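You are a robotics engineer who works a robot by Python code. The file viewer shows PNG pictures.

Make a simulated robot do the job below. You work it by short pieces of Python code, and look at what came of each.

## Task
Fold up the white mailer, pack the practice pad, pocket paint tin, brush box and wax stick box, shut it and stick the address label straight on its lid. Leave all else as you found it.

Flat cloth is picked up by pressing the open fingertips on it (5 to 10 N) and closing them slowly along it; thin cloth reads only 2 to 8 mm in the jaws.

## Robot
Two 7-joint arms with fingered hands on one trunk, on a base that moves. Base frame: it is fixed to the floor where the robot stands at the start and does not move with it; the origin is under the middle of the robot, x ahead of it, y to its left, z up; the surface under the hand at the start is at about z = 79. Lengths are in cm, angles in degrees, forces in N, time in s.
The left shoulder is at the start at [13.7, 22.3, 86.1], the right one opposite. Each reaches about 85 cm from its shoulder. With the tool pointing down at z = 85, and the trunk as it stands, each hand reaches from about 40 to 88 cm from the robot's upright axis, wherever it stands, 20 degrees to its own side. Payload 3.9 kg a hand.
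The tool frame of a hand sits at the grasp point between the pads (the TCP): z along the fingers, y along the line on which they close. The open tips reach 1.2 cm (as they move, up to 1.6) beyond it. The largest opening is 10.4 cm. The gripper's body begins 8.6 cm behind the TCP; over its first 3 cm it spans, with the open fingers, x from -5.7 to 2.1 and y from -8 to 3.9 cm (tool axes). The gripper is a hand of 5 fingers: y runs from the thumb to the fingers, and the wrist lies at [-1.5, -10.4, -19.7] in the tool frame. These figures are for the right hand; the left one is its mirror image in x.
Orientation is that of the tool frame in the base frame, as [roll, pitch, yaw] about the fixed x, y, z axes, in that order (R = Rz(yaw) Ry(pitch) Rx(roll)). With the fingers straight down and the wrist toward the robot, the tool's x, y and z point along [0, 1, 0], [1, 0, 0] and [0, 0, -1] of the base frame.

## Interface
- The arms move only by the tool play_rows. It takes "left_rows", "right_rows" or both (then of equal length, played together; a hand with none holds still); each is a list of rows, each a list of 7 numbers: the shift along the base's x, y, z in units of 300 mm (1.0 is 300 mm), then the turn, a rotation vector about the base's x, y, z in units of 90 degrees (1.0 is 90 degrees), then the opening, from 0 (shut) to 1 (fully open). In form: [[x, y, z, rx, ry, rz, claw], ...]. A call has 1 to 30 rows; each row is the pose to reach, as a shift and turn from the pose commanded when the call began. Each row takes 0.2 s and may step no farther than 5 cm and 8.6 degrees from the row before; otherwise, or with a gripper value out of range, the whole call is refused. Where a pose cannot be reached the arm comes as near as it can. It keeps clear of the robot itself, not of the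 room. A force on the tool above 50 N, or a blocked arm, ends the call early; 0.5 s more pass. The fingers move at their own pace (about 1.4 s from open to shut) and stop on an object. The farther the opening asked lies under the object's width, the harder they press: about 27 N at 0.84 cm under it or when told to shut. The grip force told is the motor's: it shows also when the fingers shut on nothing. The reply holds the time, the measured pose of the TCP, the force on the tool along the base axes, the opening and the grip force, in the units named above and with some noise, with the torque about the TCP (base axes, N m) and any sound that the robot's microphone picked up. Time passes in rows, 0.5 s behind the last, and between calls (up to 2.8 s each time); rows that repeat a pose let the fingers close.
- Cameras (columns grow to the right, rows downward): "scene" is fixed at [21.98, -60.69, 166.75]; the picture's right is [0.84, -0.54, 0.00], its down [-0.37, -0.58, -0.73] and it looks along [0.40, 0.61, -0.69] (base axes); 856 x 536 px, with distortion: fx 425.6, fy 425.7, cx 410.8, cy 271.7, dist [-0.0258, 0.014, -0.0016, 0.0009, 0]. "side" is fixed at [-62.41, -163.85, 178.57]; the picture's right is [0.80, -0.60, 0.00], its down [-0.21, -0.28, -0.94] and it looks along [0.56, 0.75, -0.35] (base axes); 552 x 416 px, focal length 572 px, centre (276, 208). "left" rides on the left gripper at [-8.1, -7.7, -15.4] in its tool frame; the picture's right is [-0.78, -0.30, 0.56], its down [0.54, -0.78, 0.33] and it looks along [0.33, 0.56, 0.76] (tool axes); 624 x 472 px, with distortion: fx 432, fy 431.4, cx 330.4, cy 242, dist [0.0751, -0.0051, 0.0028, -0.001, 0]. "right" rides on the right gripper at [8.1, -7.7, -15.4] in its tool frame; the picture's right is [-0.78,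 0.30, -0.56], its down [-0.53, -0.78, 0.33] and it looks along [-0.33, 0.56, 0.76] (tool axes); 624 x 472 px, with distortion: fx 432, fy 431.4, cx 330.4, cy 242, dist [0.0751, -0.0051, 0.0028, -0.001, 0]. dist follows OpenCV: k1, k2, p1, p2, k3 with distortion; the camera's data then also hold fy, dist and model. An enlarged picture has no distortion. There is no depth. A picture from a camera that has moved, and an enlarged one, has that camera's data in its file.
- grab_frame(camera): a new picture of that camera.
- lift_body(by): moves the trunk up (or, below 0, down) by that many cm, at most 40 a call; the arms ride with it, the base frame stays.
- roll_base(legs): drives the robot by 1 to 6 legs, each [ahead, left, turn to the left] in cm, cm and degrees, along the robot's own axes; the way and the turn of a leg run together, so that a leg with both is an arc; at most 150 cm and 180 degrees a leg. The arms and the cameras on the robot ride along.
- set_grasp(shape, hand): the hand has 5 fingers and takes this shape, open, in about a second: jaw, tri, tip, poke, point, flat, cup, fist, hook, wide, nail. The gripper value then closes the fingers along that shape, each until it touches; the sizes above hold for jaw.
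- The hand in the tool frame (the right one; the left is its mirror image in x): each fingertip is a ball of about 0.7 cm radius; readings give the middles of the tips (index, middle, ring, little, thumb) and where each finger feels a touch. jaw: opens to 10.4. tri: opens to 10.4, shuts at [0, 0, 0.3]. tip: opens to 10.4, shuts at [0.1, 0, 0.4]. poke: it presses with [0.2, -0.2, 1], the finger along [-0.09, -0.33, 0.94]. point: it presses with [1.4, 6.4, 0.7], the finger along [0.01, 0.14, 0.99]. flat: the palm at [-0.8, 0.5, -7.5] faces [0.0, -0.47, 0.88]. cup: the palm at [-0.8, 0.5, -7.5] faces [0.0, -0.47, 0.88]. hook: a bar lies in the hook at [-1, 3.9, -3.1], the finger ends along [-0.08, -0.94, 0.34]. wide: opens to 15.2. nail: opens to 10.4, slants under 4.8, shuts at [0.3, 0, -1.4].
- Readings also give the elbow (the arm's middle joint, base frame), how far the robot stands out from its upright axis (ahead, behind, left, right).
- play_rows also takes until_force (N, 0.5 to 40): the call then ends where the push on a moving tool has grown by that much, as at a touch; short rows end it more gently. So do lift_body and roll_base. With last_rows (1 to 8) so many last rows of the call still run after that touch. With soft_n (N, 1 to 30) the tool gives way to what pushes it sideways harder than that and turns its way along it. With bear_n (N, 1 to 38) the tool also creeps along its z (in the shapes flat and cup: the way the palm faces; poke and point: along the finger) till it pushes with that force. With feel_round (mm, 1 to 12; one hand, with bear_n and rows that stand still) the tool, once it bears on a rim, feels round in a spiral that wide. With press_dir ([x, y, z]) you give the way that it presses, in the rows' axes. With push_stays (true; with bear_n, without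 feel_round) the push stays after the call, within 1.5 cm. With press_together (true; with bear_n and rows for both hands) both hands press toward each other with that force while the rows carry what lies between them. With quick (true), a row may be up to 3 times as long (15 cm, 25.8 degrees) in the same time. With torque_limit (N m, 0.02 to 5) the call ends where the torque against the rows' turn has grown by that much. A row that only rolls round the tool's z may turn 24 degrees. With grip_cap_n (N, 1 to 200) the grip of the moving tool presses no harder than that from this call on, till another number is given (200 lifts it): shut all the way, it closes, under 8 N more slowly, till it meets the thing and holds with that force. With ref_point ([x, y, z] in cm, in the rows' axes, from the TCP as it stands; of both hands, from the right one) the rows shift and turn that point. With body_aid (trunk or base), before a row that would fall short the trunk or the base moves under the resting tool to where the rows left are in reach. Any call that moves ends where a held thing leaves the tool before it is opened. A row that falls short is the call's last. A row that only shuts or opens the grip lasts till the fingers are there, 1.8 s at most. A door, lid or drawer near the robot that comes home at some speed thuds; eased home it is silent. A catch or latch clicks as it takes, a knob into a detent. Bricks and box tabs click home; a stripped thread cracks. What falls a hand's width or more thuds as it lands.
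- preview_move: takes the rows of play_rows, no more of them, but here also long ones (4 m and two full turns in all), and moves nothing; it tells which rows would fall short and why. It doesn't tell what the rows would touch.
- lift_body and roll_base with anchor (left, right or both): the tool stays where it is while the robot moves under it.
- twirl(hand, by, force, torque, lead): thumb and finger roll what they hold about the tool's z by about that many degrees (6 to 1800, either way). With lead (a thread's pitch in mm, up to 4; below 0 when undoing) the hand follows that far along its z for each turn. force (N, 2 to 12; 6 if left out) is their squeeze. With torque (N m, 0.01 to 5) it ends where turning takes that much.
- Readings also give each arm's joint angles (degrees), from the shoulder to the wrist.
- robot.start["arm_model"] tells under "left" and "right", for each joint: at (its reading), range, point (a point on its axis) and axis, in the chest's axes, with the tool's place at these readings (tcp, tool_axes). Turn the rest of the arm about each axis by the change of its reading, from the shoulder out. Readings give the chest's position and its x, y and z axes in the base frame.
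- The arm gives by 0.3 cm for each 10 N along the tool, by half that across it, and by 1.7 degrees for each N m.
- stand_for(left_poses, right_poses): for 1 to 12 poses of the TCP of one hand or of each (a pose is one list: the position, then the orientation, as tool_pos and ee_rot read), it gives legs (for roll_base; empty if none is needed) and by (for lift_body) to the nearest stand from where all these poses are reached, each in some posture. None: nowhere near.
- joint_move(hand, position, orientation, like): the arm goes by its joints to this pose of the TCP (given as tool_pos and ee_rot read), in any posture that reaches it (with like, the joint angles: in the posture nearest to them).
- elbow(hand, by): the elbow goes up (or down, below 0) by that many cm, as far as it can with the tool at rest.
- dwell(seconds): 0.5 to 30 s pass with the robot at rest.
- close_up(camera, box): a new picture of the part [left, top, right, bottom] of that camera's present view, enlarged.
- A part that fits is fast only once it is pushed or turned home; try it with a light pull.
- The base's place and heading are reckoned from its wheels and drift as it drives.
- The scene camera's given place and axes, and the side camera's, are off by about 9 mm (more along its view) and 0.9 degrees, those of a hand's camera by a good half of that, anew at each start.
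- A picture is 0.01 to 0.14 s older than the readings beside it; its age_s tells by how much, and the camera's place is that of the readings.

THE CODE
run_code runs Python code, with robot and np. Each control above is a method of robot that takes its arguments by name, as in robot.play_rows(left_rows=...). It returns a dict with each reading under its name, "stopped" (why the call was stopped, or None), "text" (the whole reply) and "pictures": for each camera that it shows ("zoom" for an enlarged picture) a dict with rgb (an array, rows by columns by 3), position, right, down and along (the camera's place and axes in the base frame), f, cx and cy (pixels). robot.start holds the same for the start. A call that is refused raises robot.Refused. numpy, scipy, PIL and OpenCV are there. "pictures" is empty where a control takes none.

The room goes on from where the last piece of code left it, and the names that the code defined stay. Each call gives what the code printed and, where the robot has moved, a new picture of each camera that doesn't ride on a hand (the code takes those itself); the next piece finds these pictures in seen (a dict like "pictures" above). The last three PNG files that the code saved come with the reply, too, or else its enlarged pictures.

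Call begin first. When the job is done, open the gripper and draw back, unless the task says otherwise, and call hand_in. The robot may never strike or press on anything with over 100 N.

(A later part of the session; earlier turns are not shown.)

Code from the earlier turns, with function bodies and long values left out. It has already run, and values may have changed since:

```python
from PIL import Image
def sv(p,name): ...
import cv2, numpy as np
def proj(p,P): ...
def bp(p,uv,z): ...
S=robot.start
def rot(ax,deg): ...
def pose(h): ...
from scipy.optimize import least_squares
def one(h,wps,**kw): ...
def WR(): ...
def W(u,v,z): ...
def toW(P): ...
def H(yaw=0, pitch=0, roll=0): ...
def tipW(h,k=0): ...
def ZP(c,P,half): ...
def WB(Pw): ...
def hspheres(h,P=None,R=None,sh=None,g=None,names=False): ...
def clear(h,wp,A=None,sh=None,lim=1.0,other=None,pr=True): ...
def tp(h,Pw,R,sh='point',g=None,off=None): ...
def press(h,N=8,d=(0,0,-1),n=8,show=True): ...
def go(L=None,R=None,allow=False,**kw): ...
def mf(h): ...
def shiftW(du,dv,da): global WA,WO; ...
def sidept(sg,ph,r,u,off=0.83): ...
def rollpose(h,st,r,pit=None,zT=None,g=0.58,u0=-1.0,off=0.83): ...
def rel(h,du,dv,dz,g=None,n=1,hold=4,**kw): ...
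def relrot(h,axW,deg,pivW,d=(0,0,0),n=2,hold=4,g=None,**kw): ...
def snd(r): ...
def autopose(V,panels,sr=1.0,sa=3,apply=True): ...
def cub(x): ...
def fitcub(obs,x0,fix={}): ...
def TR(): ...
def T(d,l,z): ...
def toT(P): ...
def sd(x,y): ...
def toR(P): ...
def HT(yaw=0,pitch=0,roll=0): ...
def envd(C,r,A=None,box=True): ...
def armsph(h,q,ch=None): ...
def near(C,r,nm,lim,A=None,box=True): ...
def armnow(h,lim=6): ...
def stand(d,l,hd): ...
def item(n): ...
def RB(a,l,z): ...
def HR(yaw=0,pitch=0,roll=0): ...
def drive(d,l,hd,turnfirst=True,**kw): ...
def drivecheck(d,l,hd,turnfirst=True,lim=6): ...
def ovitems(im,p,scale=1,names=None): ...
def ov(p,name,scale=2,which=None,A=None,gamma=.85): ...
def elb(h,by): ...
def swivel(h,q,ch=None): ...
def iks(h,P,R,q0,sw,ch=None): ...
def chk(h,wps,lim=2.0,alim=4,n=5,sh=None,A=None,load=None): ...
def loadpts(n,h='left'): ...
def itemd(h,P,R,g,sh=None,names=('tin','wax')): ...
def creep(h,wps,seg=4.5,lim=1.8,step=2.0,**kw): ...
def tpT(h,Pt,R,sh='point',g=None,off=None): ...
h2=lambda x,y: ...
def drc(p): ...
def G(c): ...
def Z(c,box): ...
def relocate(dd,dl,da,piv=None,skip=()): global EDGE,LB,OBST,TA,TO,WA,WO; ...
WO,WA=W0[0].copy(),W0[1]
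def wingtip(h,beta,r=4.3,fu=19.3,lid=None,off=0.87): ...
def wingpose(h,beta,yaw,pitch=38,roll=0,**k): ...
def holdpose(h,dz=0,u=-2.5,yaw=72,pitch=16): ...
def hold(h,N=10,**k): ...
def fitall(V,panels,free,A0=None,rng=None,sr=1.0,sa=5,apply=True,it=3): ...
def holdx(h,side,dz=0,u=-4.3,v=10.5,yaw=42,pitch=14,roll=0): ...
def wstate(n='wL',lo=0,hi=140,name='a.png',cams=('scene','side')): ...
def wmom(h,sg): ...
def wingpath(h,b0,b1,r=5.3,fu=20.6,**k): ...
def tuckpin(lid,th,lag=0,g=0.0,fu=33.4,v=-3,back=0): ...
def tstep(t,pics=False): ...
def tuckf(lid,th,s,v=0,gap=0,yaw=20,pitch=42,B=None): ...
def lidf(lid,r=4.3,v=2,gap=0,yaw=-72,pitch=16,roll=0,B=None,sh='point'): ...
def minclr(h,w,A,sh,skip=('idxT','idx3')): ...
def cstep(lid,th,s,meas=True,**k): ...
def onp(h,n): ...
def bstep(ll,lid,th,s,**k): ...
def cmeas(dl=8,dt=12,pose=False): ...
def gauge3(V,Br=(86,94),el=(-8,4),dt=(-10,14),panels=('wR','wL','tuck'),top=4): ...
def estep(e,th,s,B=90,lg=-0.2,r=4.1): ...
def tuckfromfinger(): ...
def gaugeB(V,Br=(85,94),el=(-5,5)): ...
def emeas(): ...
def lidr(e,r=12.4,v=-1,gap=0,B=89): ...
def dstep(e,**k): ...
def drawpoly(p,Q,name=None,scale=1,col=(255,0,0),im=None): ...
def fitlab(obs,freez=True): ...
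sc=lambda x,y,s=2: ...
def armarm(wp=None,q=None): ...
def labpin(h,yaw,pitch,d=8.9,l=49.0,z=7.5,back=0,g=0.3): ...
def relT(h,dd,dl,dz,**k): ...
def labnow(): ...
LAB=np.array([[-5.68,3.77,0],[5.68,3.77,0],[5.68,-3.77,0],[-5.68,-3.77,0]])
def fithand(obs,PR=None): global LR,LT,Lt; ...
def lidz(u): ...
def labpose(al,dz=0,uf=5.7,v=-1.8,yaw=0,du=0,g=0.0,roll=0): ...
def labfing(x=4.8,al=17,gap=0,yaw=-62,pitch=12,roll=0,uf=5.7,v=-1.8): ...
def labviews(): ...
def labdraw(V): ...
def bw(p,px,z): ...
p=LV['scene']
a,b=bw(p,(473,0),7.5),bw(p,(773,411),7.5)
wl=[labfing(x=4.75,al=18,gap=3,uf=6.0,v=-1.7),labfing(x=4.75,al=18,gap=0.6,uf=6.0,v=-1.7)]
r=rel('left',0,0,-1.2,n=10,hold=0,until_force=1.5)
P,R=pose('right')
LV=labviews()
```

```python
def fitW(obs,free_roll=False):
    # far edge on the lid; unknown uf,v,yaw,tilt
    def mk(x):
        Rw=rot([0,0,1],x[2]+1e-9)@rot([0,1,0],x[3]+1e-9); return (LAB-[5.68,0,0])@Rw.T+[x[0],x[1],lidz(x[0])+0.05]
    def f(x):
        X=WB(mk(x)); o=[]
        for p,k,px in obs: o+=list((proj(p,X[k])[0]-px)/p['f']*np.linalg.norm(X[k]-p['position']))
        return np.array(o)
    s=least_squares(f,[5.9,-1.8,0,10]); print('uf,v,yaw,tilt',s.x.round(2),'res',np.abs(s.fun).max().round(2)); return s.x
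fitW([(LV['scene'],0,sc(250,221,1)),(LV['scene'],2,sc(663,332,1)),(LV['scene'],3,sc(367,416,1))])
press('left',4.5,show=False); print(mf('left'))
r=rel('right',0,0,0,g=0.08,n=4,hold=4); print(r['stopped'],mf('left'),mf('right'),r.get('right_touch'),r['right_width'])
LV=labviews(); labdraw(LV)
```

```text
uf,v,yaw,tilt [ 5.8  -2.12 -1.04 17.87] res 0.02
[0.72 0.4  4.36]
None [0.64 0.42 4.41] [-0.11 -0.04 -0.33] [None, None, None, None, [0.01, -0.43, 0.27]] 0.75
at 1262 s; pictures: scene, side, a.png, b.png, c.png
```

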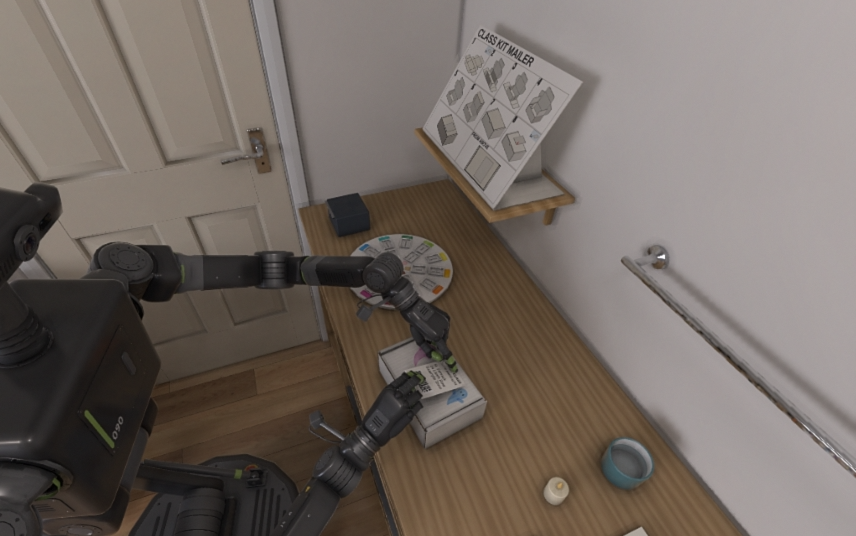

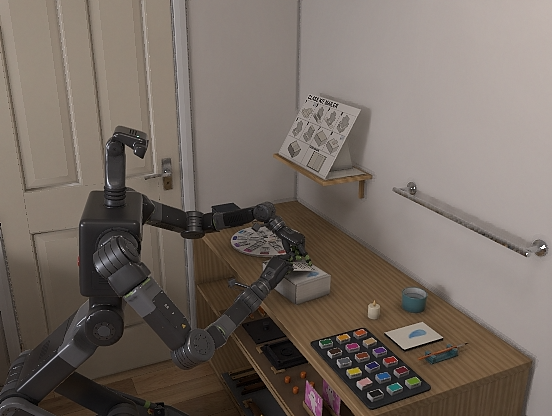

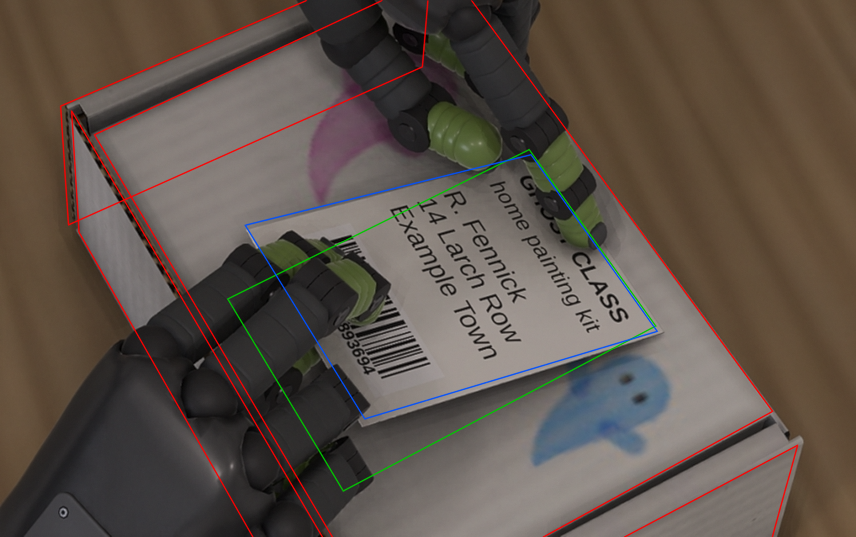

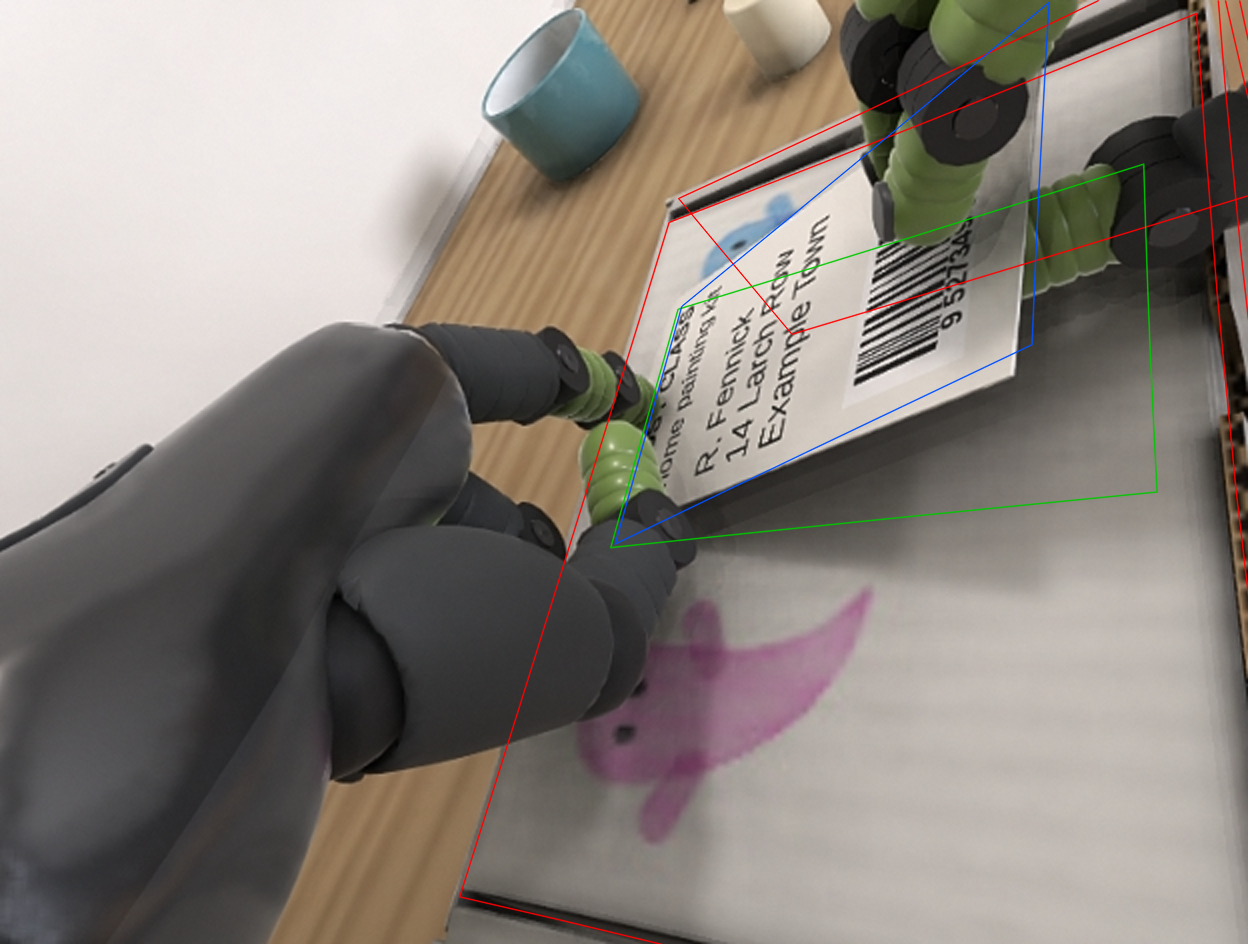

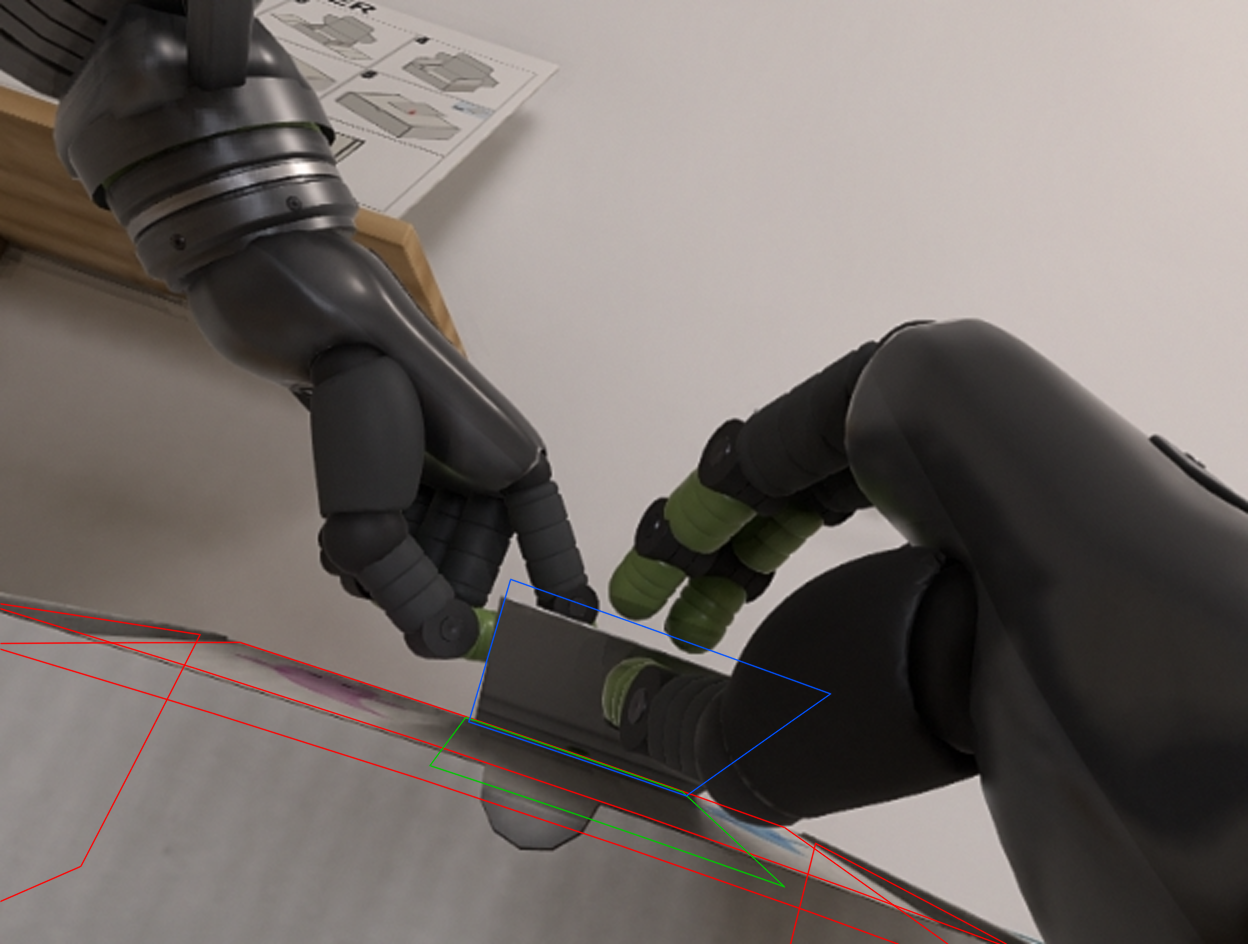

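```python
for du,dv,dz in ((-.25,-.12,-.35),(-.45,0,-.35)):
    r=rel('right',du,dv,dz,n=4,hold=3); print(r['stopped'],mf('left').round(1),mf('right').round(1),r.get('right_touch'),toW(pose('right')[0]).round(2))
LV=labviews(); labdraw(LV)
```

```text
None [ 0.6 -0.   4. ] [ 0.2  0.1 -0.1] None [-4.59 -2.03 10.44]
None [0.3 0.2 4.6] [-0.1 -0.3 -0.3] None [-5.13 -2.09 10.09]
at 1265 s; pictures: scene, side, a.png, b.png, c.png
```

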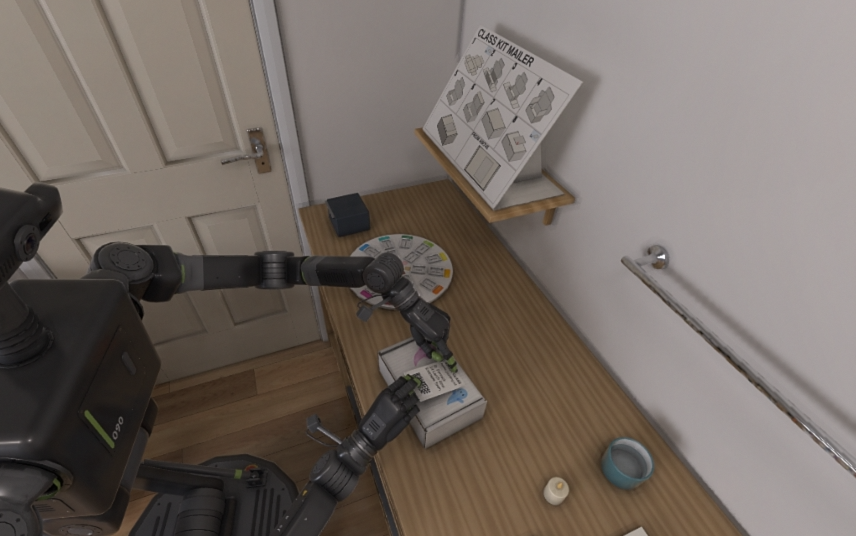

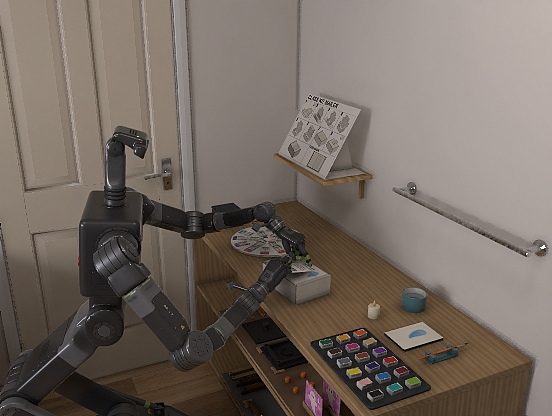

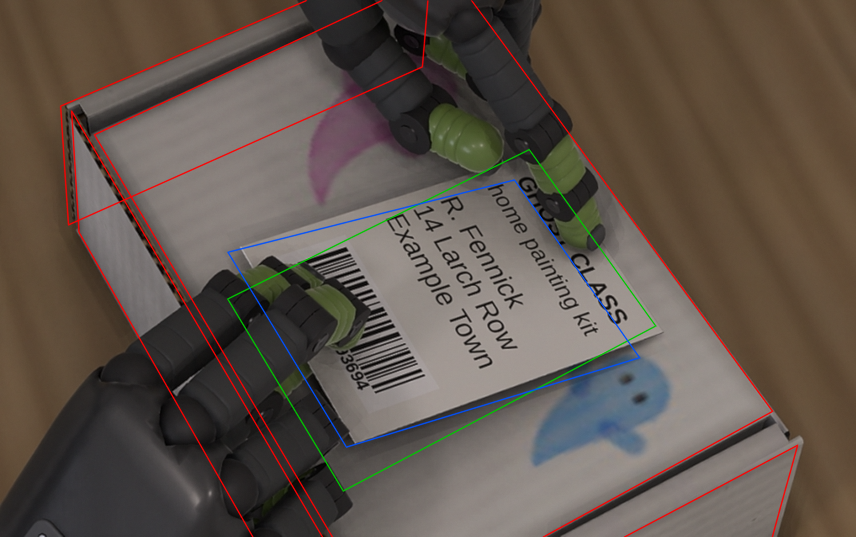

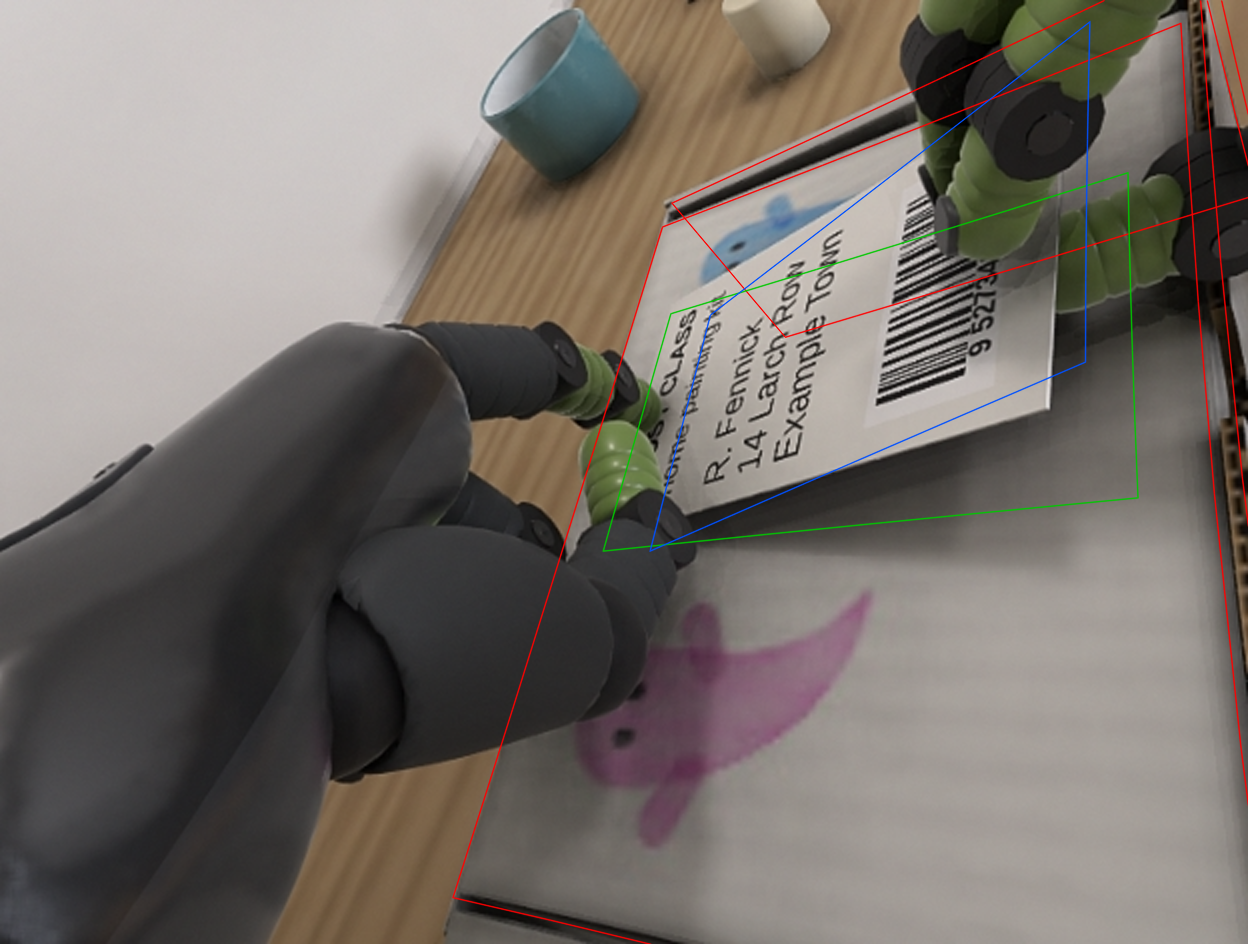

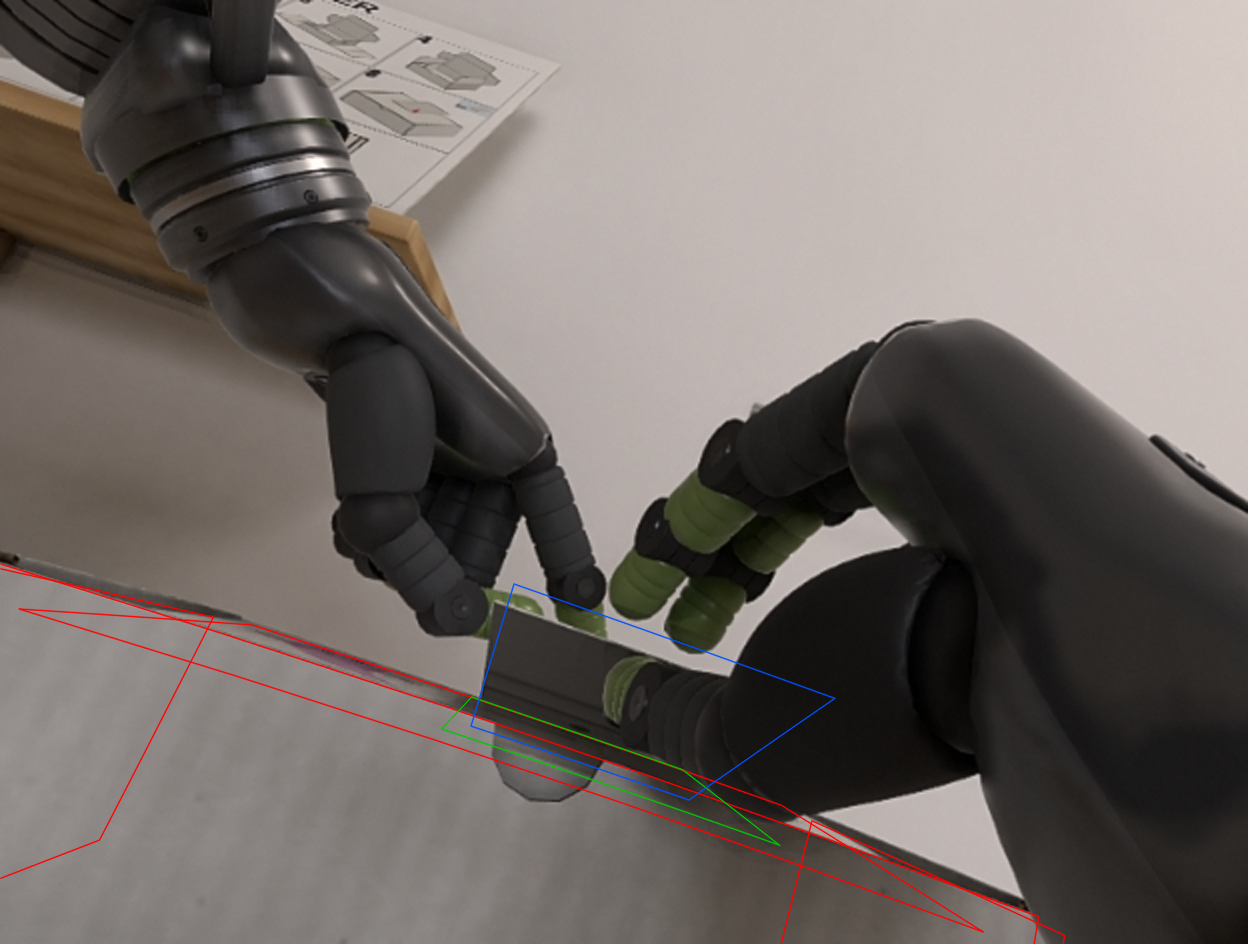

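```python
fitW([(LV['scene'],0,sc(240,248,1)),(LV['scene'],2,sc(663,332,1)),(LV['scene'],3,sc(357,442,1))])
for du,dv,dz in ((-.5,0,-.2),(-.5,0,-.1),(-.5,0,0),(-.5,0,0),(-.5,0,0)):
    r=rel('right',du,dv,dz,n=4,hold=2); print(r['stopped'],mf('left').round(1),mf('right').round(1),r.get('right_touch'),toW(pose('right')[0]).round(2),tipW('left').round(2),[l for l in r['text'].split('\n') if 'sound' in l])
LV=labviews(); labdraw(LV); sv(LV['scene'],'a.png')
```

```text
uf,v,yaw,tilt [ 5.77 -2.11 -0.73 11.73] res 0.03
None [ 0.5 -0.4  4.1] [-0.8  0.3 -0.3] None [-5.47 -1.86  9.87] [ 5.32 -1.78  8.18] []
None [ 0.6 -0.   4.1] [-0.1  0.1 -0.4] [None, None, None, None, [-0.28, -0.89, 1.0]] [-6.19 -2.05  9.91] [ 5.31 -1.83  8.11] []
None [-0.3  0.3  3.6] [ 0.2 -0.4  0. ] None [-6.54 -2.03  9.82] [ 5.26 -1.82  8.07] []
None [-0.4 -0.1  3.9] [0.1 0.  0. ] None [-7.15 -2.    9.89] [ 5.28 -1.77  7.96] []
None [-0.5 -0.   4.2] [ 0.2 -0.5 -0.2] None [-7.55 -2.09  9.79] [ 5.3  -1.75  7.94] []
at 1272 s; pictures: scene, side, b.png, c.png, a.png
```

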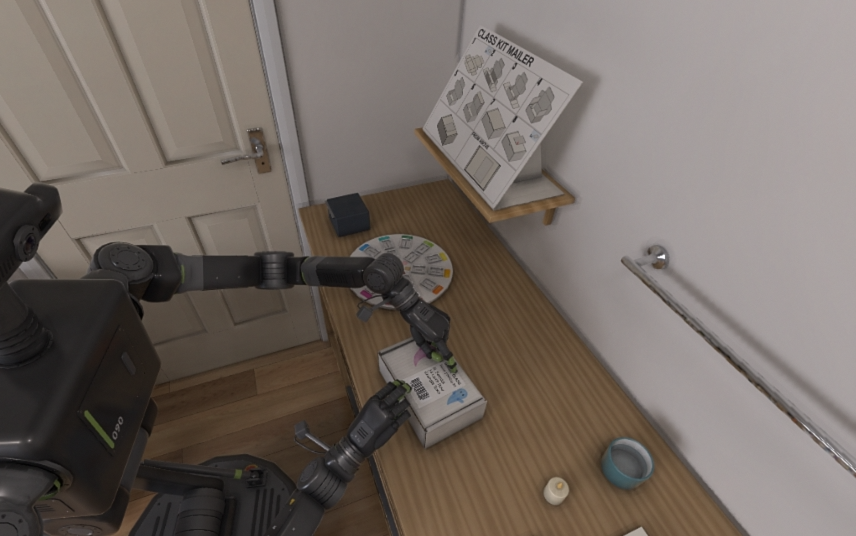

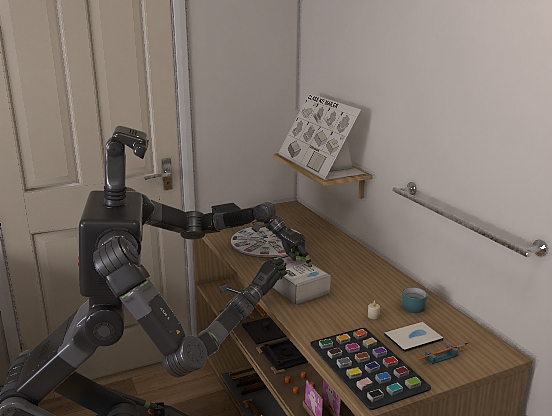

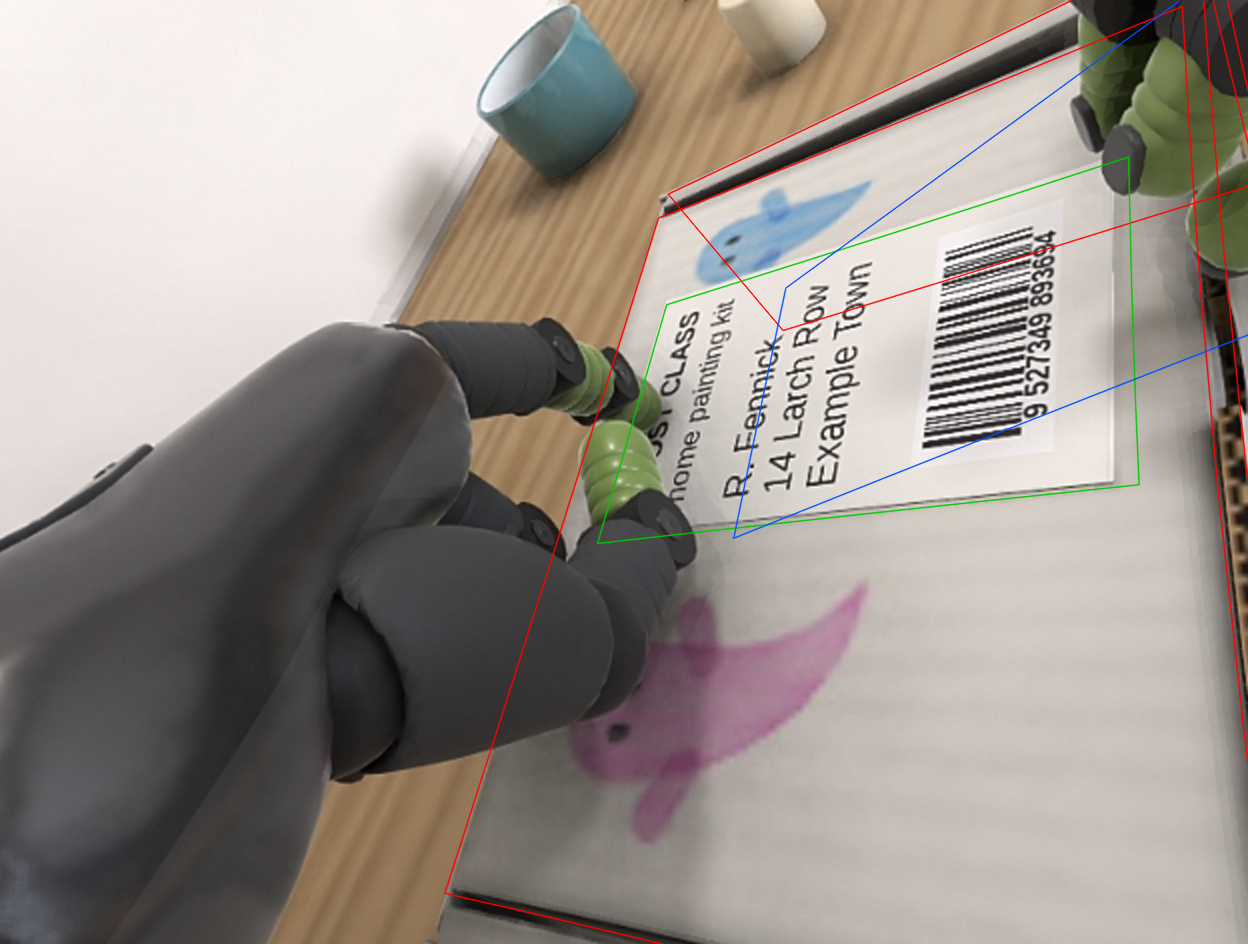

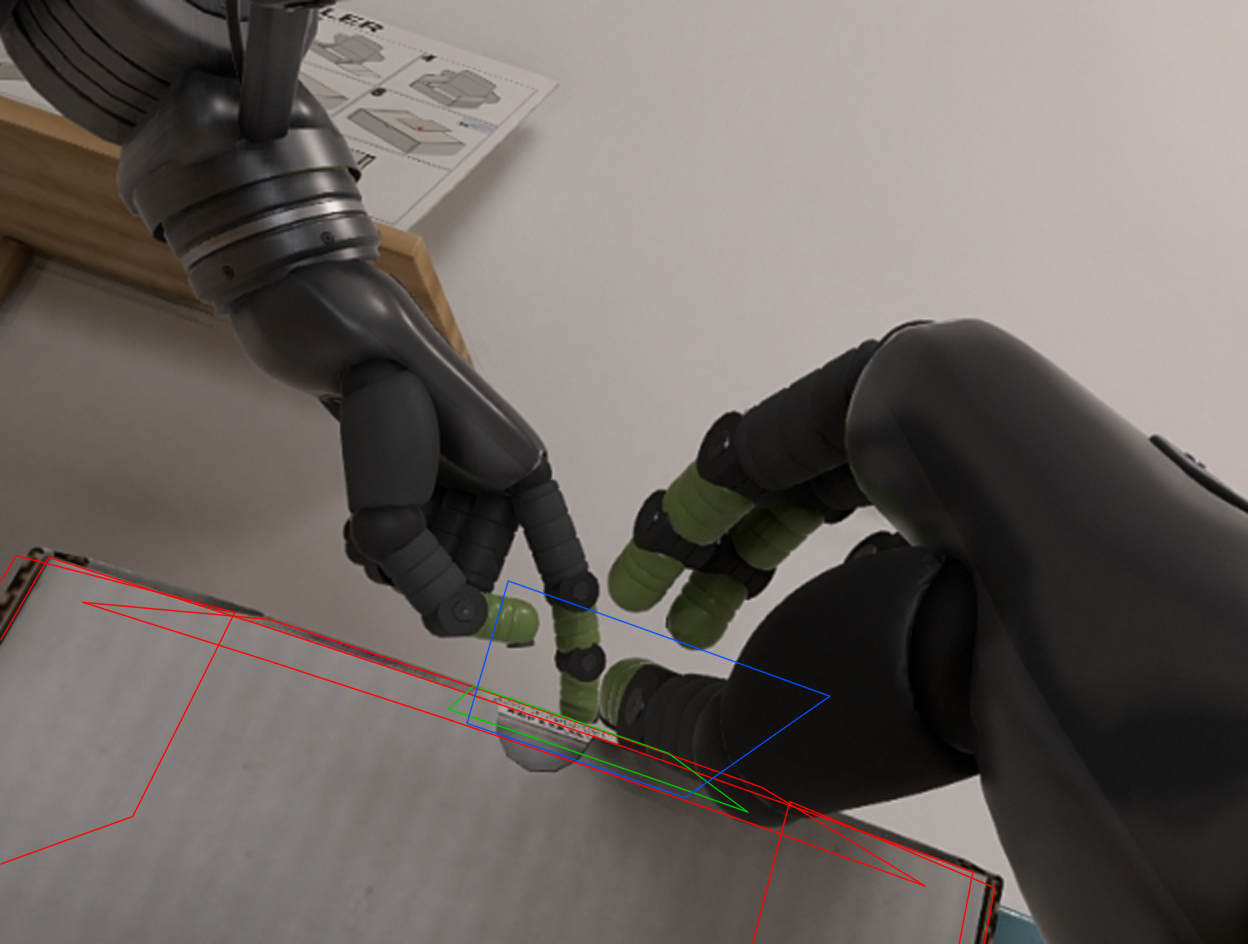

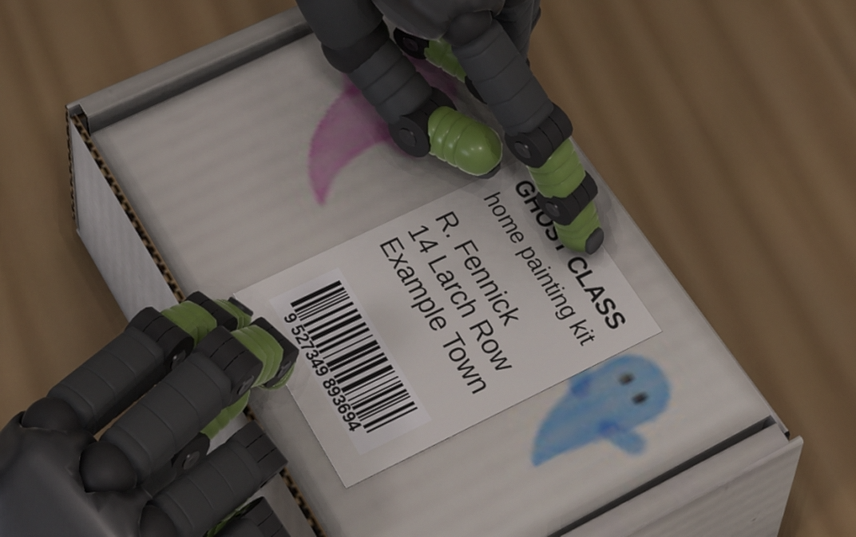

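```python
P,R=pose('right')
go(R=[(P+WR()@np.array([-3,0,1.5]),R,0.1),(P+WR()@np.array([-4,-5,8]),H(25,50),0.3)],step=1.5,show=False)
p=ZP('scene',W(0,0,7.3),17); sv(p,'a.png')
def toplid(p,name,s=36,u0=-8.5,u1=8.5,v0=-12,v1=12):
    Hh=int((u1-u0)*s);Ww=int((v1-v0)*s); U=u1-(np.arange(Hh)+.5)/s; Vv=v1-(np.arange(Ww)+.5)/s; UU,VV=np.meshgrid(U,Vv,indexing='ij')
    Zz=lidz(0)+UU*(lidz(5)-lidz(0))/5; uv=proj(p,WB(np.c_[UU.ravel(),VV.ravel(),Zz.ravel()])).astype(np.float32)
    im=cv2.remap(p['rgb'],uv[:,0].reshape(Hh,Ww),uv[:,1].reshape(Hh,Ww),cv2.INTER_CUBIC); im=np.clip((im.astype(float)-60)*2.0,0,255).astype(np.uint8)
    Image.fromarray(im).save(name); return im
im=toplid(p,'b.png'); print(mf('left'))
```

```text
[-0.26 -0.52  4.2 ]
at 1275 s; pictures: scene, side, a.png, b.png
```

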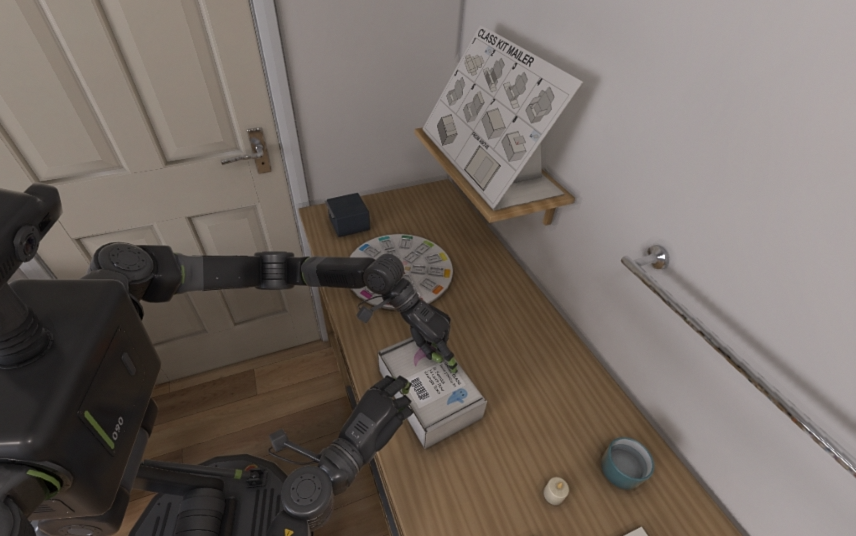

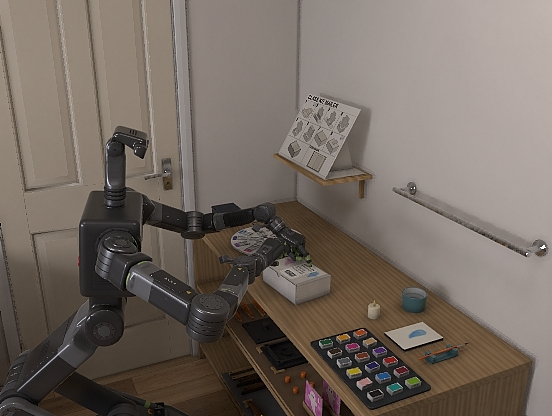

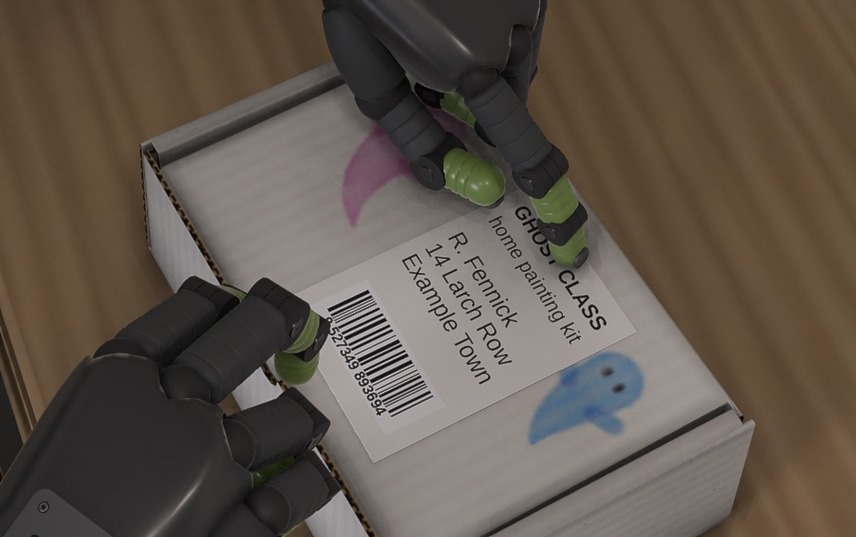

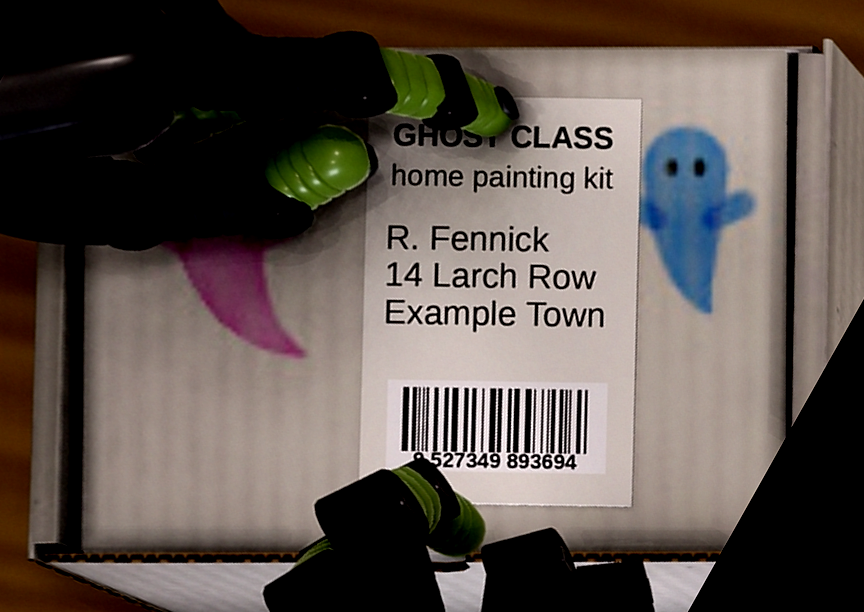

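```python
def snd(r): return [l for l in r['text'].split('\n') if 'sound' in l or 'click' in l]
r=press('left',9,n=10,show=False); print(mf('left'),tipW('left').round(2),snd(r))
go(R=[(W(-14,-16,20),H(30,45),0.3)],show=False)
def dab(u,v,N=9):
    t=tipW('left'); Rr=H(-62,12)
    go(L=[tp('left',(t[0],t[1],max(t[2]+1.0,9.2)),Rr)],step=0.8,show=False)
    go(L=[tp('left',(u,v,9.3),Rr),tp('left',(u,v,lidz(u)+1.15),Rr)],step=1.5,hold=1,show=False)
    r=rel('left',0,0,-1.1,n=8,hold=0,until_force=2.5)
    one('left',(None,None,None),hold=10,bear_n=N,press_dir=[0.,0.,-1.],show=False)
    print((u,v),tipW('left').round(2),mf('left').round(1),snd(S))
dab(0.1,-1.9,10)
p=ZP('scene',W(0,0,7.3),17); sv(p,'a.png')
```

```text
[-0.81  1.96  7.57] [ 5.33 -1.92  7.93] []
(0.1, -1.9) [ 0.26 -2.04  7.81] [-0.8  1.4  8. ] []
at 1287 s; pictures: scene, side, a.png
```

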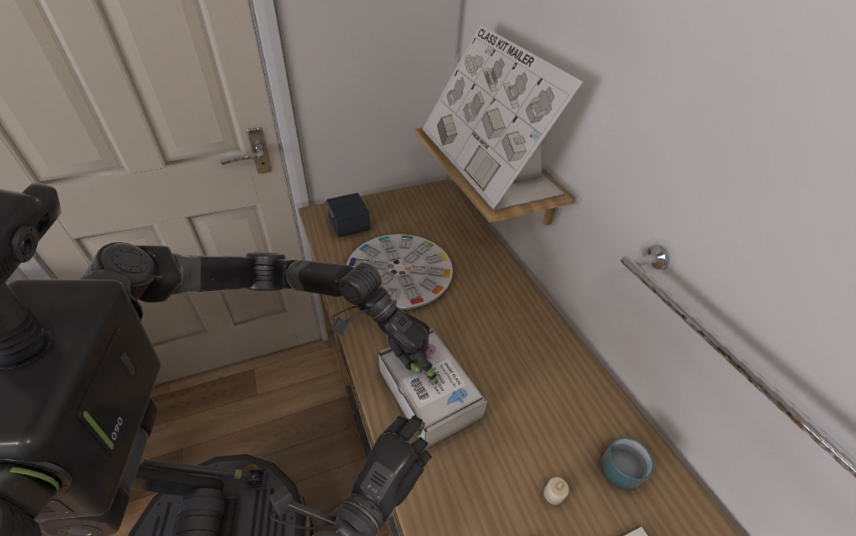

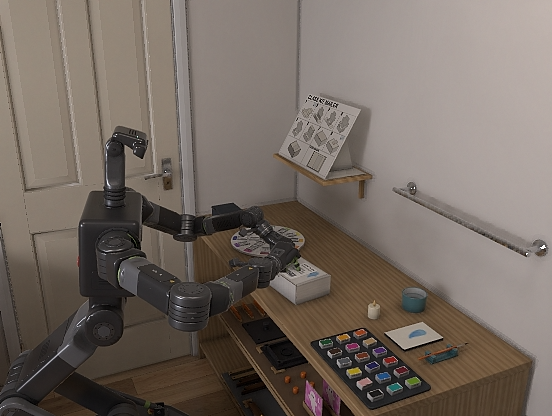

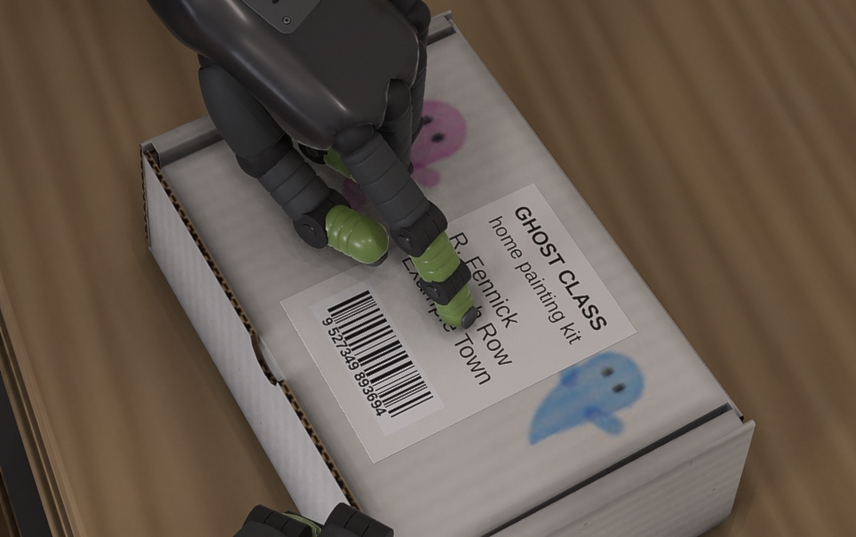

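```python
one('left',(None,None,None),hold=10,bear_n=12,press_dir=[0.,0.,-1.],show=False); print(mf('left').round(1))
for u,v in ((4.4,0.6),(4.4,-4.4),(0.1,-4.4),(-4.2,-4.4),(-4.2,-1.9),(-4.2,0.6),(0.1,0.6)):
    clear('left',tp('left',(u,v,lidz(u)+0.75),H(-62,12),g=1.0),lim=0.6,pr=True)
    dab(u,v,9)
t=tipW('left'); go(L=[tp('left',(t[0],t[1],10),H(-62,12)),tp('left',(0,12,18),H(-62,12))],step=2,show=False)
p=ZP('scene',W(0,0,7.3),19); sv(p,'a.png'); toplid(p,'b.png'); pl=G('left'); ov(pl,'c.png',scale=2,which=[])
```

```text
[-0.8  1.1 11.5]
[('lid', 'idxT', 0.1)]
(4.4, 0.6) [4.49 0.46 7.86] [-0.7  1.7  6.9] []
[('lid', 'idxT', 0.1)]
(4.4, -4.4) [ 4.43 -4.43  7.89] [-0.7  1.   6.8] []
[('lid', 'idxT', 0.1)]
(0.1, -4.4) [ 0.13 -4.18  7.76] [-0.4  1.3  7. ] []
[('lid', 'idxT', 0.1)]
(-4.2, -4.4) [-4.13 -4.43  7.68] [-0.1  1.7  6.8] []
[('lid', 'idxT', 0.1)]
(-4.2, -1.9) [-4.12 -2.01  7.67] [-0.4  1.3  7. ] []
[('lid', 'idxT', 0.1)]
(-4.2, 0.6) [-4.01  0.57  7.51] [-0.9  1.7  6.7] []
[('lid', 'idxT', 0.1)]
(0.1, 0.6) [0.31 0.39 7.78] [-0.4  1.7  7. ] []
at 1339 s; pictures: scene, side, a.png, b.png, c.png
```

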